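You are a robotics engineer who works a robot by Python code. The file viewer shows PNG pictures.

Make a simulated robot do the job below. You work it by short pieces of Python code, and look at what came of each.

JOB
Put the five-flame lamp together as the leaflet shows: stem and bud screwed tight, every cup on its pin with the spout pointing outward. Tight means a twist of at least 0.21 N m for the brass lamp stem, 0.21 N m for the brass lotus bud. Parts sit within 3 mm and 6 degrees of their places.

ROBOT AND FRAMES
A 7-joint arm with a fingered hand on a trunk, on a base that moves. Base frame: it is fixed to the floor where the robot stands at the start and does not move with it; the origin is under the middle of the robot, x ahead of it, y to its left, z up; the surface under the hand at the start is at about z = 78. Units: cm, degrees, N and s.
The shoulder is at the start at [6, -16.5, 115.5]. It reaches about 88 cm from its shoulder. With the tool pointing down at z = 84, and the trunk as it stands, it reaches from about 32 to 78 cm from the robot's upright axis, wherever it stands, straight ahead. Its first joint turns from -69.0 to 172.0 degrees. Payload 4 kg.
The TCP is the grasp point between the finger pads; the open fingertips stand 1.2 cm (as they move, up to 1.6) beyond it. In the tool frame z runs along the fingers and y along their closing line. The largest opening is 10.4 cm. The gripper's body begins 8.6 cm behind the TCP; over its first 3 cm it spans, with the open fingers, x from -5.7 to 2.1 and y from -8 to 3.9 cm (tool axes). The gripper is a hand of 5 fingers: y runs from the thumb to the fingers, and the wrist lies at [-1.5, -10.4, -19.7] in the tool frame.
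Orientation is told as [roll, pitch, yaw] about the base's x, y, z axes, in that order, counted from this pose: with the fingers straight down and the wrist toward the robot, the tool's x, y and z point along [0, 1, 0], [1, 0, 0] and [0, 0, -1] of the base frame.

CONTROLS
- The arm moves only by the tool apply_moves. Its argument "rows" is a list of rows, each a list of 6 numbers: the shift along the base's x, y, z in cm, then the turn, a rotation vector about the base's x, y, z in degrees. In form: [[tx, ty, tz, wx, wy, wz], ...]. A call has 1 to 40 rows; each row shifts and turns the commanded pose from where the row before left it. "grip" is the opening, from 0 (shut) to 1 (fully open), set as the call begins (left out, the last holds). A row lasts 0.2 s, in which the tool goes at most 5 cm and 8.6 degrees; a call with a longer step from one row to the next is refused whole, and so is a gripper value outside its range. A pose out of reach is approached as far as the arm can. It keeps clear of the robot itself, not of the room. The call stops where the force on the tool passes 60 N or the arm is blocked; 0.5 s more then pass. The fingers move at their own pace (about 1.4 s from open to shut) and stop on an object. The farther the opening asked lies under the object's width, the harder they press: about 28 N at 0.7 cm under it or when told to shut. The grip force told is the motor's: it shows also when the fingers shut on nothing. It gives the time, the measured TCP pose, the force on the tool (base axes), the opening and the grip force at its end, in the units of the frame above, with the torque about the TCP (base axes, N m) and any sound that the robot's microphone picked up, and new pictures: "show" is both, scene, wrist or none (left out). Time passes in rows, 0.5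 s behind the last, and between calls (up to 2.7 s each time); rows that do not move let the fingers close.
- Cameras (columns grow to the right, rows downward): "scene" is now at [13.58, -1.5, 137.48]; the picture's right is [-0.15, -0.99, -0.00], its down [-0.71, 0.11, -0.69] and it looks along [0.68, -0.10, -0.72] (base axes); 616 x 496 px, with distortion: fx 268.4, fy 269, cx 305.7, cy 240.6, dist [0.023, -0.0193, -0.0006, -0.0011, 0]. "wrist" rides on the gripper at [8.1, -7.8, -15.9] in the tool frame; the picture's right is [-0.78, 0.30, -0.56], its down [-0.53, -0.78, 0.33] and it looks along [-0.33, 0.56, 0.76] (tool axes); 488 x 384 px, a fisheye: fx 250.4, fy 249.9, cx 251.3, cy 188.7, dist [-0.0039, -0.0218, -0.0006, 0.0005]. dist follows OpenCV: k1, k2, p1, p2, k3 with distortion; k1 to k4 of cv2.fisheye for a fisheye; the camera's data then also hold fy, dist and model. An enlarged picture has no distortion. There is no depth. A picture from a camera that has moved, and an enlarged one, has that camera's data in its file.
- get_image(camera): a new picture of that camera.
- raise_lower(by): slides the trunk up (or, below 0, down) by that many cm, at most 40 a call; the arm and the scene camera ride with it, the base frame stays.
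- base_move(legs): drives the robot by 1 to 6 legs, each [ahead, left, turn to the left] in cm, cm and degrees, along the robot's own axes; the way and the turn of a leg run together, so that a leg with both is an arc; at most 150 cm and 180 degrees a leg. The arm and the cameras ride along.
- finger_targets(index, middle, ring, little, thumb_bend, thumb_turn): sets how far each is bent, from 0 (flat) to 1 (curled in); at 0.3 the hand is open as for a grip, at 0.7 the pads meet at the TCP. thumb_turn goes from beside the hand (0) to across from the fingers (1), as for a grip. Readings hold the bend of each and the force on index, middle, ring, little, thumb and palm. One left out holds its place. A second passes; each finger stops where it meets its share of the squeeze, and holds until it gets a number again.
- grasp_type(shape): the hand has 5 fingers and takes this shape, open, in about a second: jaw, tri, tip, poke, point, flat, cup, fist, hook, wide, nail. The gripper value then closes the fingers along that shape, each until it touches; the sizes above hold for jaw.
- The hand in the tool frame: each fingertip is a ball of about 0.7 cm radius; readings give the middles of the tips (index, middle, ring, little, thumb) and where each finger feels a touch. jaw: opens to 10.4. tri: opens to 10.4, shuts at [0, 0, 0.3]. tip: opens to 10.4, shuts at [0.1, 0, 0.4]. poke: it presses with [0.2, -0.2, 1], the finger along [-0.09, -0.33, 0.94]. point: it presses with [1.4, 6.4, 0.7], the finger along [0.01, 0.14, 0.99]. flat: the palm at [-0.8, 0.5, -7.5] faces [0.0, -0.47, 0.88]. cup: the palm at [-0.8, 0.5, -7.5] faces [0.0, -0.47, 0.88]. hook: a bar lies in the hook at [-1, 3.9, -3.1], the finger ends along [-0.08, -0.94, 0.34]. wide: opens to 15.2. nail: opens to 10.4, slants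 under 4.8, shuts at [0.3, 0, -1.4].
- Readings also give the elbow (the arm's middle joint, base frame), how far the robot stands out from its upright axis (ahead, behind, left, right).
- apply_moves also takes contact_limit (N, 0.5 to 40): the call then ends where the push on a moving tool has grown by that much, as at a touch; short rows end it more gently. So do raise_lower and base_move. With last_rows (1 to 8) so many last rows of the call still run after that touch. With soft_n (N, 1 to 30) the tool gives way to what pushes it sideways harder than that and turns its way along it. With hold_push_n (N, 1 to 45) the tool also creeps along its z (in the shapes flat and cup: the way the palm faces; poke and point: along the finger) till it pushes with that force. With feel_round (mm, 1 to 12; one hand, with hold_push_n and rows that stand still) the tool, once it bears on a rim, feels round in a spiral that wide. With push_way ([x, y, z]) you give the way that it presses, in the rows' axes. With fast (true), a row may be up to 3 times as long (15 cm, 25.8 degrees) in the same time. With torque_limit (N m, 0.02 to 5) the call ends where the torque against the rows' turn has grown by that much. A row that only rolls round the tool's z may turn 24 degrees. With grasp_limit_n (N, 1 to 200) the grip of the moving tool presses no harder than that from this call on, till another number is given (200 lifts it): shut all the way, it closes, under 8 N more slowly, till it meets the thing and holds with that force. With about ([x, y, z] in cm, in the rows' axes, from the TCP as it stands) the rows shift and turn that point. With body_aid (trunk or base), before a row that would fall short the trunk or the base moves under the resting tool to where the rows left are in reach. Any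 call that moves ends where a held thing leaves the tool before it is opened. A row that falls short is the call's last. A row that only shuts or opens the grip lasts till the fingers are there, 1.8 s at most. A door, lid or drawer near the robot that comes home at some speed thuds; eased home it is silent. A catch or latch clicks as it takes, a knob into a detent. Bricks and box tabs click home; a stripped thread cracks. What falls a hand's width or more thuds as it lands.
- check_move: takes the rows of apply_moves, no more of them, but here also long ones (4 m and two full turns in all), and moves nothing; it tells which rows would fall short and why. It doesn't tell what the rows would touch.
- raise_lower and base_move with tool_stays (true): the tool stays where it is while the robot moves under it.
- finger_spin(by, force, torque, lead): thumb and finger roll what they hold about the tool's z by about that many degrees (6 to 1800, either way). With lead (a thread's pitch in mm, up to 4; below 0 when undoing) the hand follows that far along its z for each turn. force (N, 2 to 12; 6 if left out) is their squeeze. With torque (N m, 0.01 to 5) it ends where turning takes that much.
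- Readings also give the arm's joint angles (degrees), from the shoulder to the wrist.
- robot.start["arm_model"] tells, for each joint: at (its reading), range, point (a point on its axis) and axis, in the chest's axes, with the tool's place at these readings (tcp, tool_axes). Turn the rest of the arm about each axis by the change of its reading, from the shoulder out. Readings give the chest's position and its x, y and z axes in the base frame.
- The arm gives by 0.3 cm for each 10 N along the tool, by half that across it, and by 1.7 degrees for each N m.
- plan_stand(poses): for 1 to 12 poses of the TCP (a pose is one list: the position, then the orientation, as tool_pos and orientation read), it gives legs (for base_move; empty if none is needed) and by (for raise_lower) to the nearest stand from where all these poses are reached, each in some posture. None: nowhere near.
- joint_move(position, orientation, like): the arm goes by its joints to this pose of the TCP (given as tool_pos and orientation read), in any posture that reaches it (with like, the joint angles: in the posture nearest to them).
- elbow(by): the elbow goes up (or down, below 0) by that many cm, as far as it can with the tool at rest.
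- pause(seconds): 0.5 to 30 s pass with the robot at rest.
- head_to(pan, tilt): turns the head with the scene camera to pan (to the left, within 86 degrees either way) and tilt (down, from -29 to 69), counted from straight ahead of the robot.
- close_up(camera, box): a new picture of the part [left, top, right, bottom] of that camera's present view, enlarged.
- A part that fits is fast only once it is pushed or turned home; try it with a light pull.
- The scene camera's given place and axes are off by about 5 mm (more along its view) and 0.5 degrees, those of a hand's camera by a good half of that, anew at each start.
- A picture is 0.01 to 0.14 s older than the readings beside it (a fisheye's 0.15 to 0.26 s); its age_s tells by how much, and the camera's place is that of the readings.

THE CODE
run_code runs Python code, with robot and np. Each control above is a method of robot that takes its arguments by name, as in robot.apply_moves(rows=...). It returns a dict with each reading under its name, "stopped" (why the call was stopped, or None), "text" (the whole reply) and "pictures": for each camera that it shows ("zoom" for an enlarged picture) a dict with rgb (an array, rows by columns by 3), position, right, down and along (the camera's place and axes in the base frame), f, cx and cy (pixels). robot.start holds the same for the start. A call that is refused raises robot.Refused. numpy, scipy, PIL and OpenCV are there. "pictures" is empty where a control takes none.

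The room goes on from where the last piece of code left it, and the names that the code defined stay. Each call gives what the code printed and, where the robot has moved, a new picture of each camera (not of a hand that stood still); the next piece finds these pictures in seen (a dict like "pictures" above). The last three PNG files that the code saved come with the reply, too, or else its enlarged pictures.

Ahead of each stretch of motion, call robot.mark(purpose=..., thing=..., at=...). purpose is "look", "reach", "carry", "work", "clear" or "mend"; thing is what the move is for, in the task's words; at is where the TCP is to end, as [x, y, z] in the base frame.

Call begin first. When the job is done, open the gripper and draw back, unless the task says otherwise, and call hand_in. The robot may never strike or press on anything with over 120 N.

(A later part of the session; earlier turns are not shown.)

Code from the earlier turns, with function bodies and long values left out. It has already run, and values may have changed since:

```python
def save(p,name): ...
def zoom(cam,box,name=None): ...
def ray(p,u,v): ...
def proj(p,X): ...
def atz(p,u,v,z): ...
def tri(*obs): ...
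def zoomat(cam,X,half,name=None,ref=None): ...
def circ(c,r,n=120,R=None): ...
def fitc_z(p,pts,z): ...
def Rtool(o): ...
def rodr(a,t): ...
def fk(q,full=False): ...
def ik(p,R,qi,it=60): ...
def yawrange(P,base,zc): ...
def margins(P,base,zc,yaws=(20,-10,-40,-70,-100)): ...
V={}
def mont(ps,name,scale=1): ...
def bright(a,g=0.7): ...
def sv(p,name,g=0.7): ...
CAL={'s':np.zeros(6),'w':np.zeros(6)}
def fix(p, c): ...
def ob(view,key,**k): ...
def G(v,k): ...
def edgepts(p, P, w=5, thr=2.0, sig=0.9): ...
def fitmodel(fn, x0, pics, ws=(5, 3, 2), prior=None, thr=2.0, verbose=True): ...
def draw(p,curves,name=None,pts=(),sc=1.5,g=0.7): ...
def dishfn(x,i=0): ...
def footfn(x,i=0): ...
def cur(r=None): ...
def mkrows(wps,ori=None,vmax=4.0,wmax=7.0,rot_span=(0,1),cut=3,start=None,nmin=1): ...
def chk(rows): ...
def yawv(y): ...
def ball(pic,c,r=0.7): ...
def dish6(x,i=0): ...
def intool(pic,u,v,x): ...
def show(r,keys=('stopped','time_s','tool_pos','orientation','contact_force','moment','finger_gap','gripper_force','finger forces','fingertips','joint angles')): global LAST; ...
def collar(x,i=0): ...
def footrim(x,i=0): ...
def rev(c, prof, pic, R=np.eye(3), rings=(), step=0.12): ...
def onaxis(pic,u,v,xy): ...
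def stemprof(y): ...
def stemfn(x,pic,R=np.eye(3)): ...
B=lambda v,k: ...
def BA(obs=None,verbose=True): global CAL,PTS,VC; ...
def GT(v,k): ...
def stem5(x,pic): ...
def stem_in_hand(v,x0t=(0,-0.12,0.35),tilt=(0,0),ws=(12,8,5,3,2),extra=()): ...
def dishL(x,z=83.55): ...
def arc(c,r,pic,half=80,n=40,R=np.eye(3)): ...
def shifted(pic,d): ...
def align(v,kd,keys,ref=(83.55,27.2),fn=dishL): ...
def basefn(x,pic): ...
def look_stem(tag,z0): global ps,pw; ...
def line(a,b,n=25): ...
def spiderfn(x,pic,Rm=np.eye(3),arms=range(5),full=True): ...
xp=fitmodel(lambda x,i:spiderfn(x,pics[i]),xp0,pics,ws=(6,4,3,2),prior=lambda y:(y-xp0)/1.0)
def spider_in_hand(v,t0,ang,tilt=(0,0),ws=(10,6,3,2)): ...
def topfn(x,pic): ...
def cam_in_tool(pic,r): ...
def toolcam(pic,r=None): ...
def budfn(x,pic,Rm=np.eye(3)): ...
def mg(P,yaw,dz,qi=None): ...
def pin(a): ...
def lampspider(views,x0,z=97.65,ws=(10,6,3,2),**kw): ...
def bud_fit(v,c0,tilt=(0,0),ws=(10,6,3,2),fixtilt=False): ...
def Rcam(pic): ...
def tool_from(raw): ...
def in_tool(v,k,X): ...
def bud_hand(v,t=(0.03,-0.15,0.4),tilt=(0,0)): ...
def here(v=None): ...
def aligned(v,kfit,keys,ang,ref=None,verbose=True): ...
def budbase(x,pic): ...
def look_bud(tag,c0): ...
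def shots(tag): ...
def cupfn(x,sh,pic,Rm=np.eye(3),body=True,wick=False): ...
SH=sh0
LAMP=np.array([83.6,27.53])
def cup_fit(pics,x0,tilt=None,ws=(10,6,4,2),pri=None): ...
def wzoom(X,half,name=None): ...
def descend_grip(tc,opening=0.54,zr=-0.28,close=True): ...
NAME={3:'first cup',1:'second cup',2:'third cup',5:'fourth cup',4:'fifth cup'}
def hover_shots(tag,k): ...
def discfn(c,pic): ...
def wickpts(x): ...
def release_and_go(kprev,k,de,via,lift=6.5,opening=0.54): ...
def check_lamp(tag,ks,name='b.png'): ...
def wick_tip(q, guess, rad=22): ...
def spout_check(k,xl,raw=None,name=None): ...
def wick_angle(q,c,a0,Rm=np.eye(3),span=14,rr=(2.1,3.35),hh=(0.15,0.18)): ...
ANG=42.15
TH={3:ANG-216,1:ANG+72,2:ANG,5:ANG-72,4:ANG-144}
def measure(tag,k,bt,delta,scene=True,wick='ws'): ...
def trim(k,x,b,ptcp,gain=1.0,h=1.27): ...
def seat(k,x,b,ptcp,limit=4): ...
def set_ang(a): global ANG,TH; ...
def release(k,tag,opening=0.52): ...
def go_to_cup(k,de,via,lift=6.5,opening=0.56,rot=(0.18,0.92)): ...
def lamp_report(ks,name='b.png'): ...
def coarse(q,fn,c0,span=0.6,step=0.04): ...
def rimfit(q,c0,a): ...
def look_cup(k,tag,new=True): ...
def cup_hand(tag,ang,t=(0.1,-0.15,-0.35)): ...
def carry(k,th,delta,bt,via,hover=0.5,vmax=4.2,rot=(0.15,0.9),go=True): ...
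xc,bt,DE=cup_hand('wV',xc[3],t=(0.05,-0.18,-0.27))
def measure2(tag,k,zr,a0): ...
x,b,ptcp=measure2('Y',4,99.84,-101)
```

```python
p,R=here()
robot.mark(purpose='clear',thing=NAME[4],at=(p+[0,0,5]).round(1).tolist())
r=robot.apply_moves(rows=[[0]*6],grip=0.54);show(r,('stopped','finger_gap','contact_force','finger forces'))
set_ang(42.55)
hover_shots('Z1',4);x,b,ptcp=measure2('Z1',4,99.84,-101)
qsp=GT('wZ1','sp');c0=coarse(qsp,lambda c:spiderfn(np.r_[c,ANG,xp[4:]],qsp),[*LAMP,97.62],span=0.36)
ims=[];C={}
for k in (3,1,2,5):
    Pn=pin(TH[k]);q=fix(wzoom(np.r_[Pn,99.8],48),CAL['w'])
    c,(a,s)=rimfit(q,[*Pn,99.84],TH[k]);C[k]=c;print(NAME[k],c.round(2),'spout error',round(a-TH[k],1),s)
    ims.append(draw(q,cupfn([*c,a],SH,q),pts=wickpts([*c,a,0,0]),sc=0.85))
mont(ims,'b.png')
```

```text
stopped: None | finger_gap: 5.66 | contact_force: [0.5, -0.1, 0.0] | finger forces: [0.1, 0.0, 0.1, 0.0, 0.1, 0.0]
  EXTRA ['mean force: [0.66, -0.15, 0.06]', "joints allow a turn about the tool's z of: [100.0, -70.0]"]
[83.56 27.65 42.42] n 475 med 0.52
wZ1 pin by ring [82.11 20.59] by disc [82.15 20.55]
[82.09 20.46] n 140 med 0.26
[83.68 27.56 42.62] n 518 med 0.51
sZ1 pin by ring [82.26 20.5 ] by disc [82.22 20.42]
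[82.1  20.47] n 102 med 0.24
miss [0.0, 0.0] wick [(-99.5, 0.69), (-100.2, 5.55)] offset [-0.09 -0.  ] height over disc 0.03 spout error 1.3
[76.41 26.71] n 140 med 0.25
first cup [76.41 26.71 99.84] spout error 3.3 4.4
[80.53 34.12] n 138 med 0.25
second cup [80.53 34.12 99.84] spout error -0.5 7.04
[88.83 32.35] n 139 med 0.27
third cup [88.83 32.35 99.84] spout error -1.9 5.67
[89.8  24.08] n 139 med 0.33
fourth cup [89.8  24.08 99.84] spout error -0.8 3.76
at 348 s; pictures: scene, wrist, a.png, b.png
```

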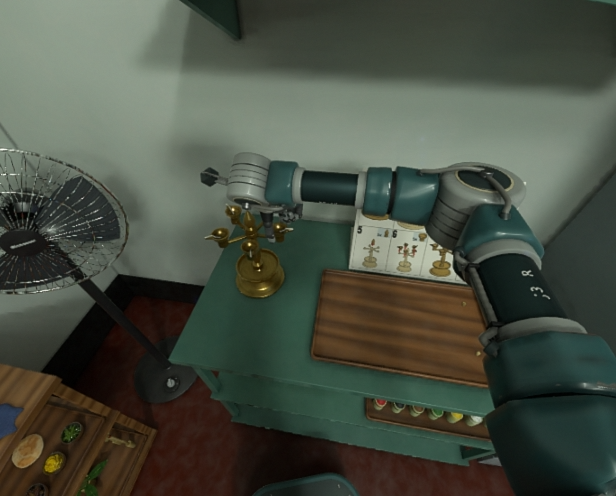

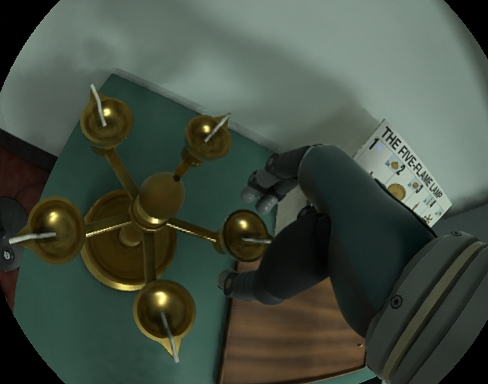

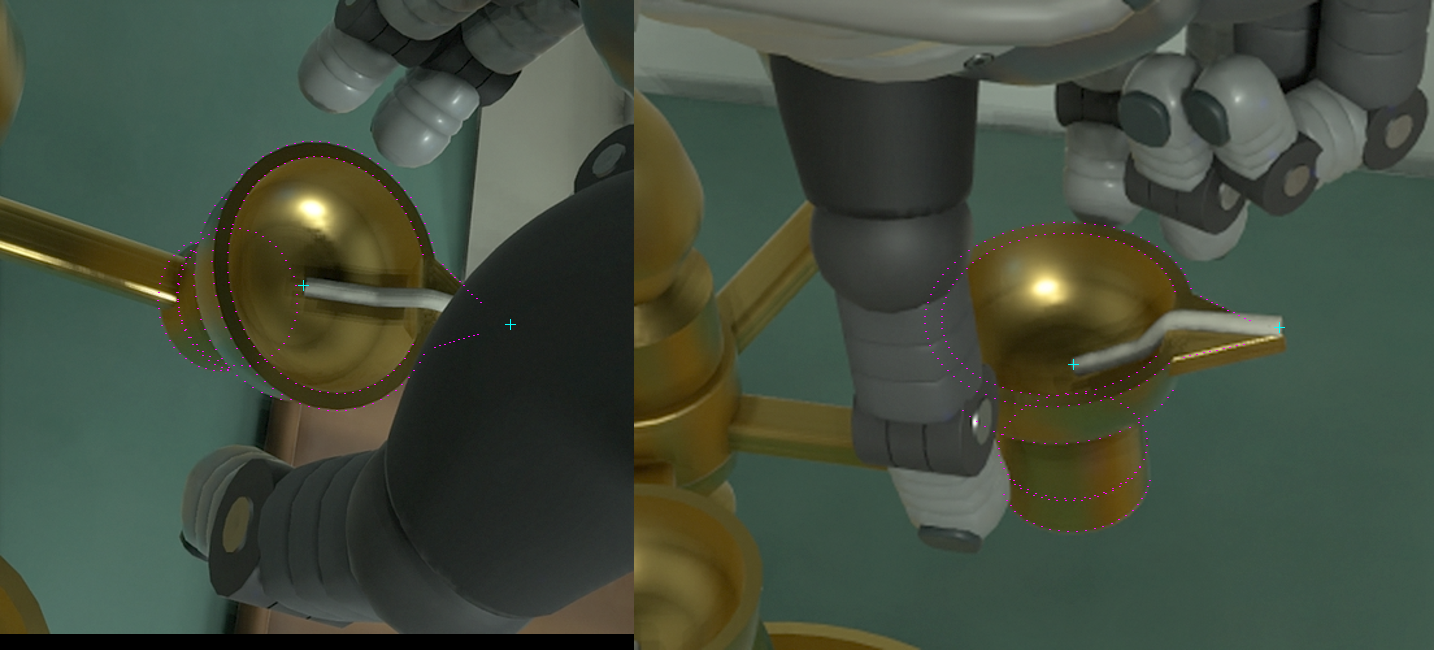

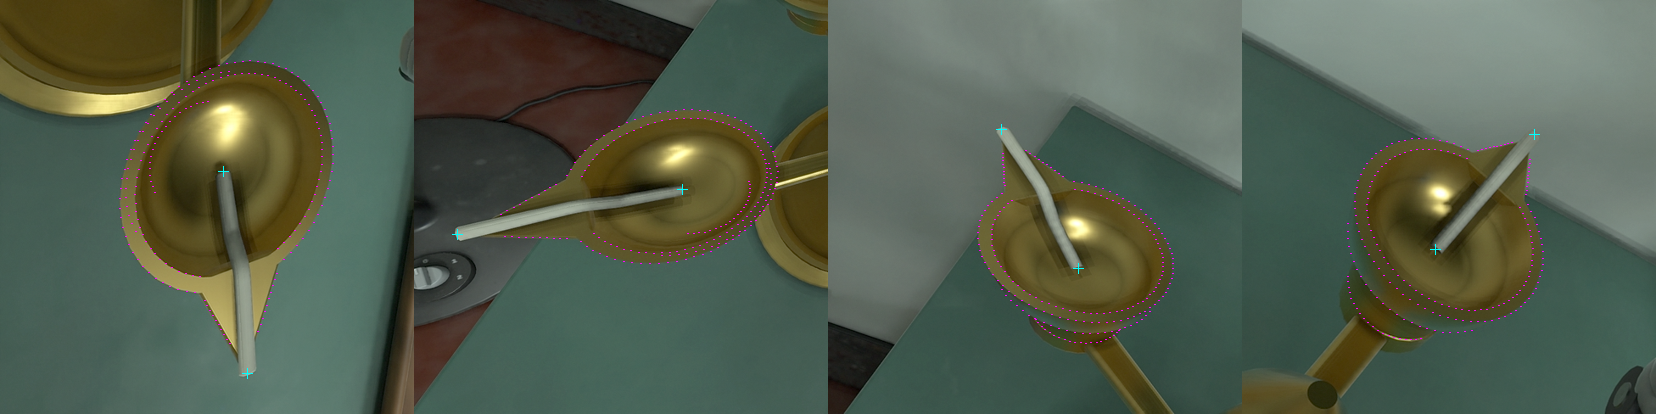

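```python
p,R=here()
tgt=np.array([70,2,108.0])
rows=mkrows([p+[0,0,8],tgt],R,vmax=3.5,start=(p,R));c=chk(rows)
robot.mark(purpose='clear',thing='five-flame lamp',at=tgt.tolist())
r=robot.apply_moves(rows=rows[:3]);show(r,('stopped','tool_pos','finger forces'))
r=robot.apply_moves(rows=rows[3:]+[[0]*6],grip=1.0);show(r)
xl=lamp_report([3,1,2,5,4],'a.png')
sv(zoom('scene',[190,190,330,305]),'b.png')
```

```text
11 rows; every row is in reach
fingertips at the last pose, as now bent (base frame): [[73.7, 1.4, 107.6], [72.9, -0.3, 107.6], [68.5, -0.1, 113.8], [68.0, -1.1, 114.3], [66.6, 3.4, 107.8]]
stopped: None | tool_pos: [81.88, 19.8, 105.11] | finger forces: [0.0, 0.0, 0.1, 0.0, 0.1, 0.0]
  EXTRA ["joints allow a turn about the tool's z of: [100.0, -70.0]"]
stopped: None | time_s: 351.3 | tool_pos: [70.05, 2.12, 108.01] | orientation: [-0.2, 0.9, -22.8] | contact_force: [-0.7, -0.7, -0.2] | moment: [-0.01, 0.0, 0.0] | finger_gap: 9.75 | gripper_force: 0.1 | finger forces: [0.0, 0.0, 0.0, 0.0, 0.0, 0.0] | fingertips: [[0.95, 5.86, 0.34], [-0.91, 5.79, 0.39], [-2.52, -0.68, -5.68], [-3.59, -0.85, -6.22], [0.02, -5.91, 0.07]] | joint angles: [96.0, 57.4, -85.2, 129.6, -117.4, 102.1, -83.2]
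  EXTRA ["joints allow a turn about the tool's z of: [280.0, -70.0]"]
[83.69 27.56 42.64] n 437 med 0.47
first cup rim offset [-0.05 -0.07] spout error 3.7 score 6.59
second cup rim offset [-0.08  0.01] spout error -0.0 score 5.41
third cup rim offset [-0.   -0.07] spout error -1.9 score 4.45
fourth cup rim offset [ 0.01 -0.  ] spout error -1.7 score 4.36
fifth cup rim offset [-0.11 -0.04] spout error 1.3 score 6.49
at 356 s; pictures: scene, wrist, a.png, b.png
```

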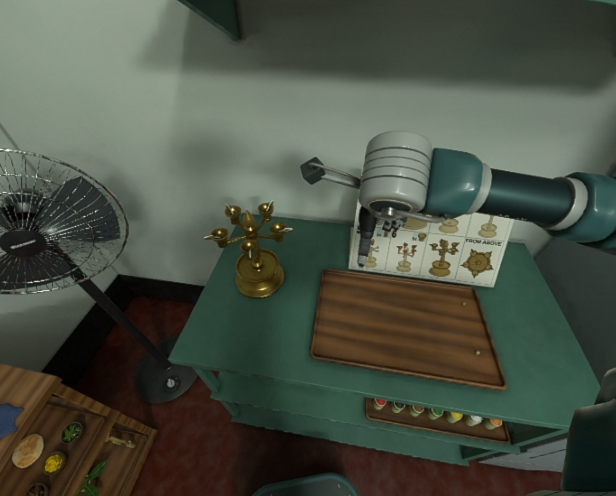

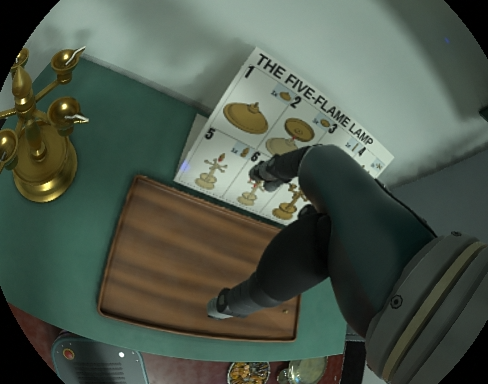

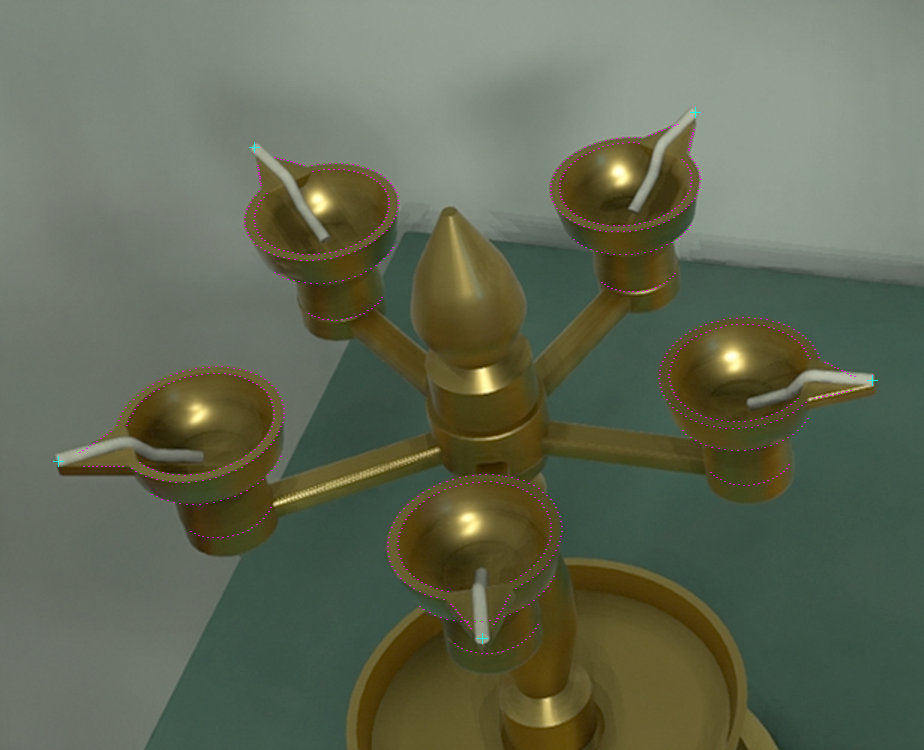

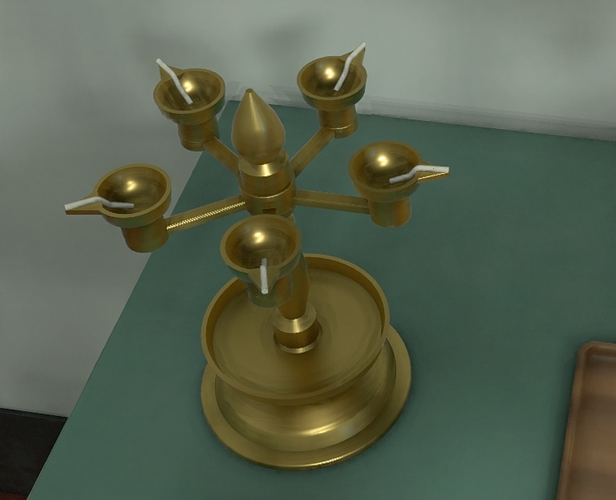

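Request:
hand_in()

```text
Handed in.
```

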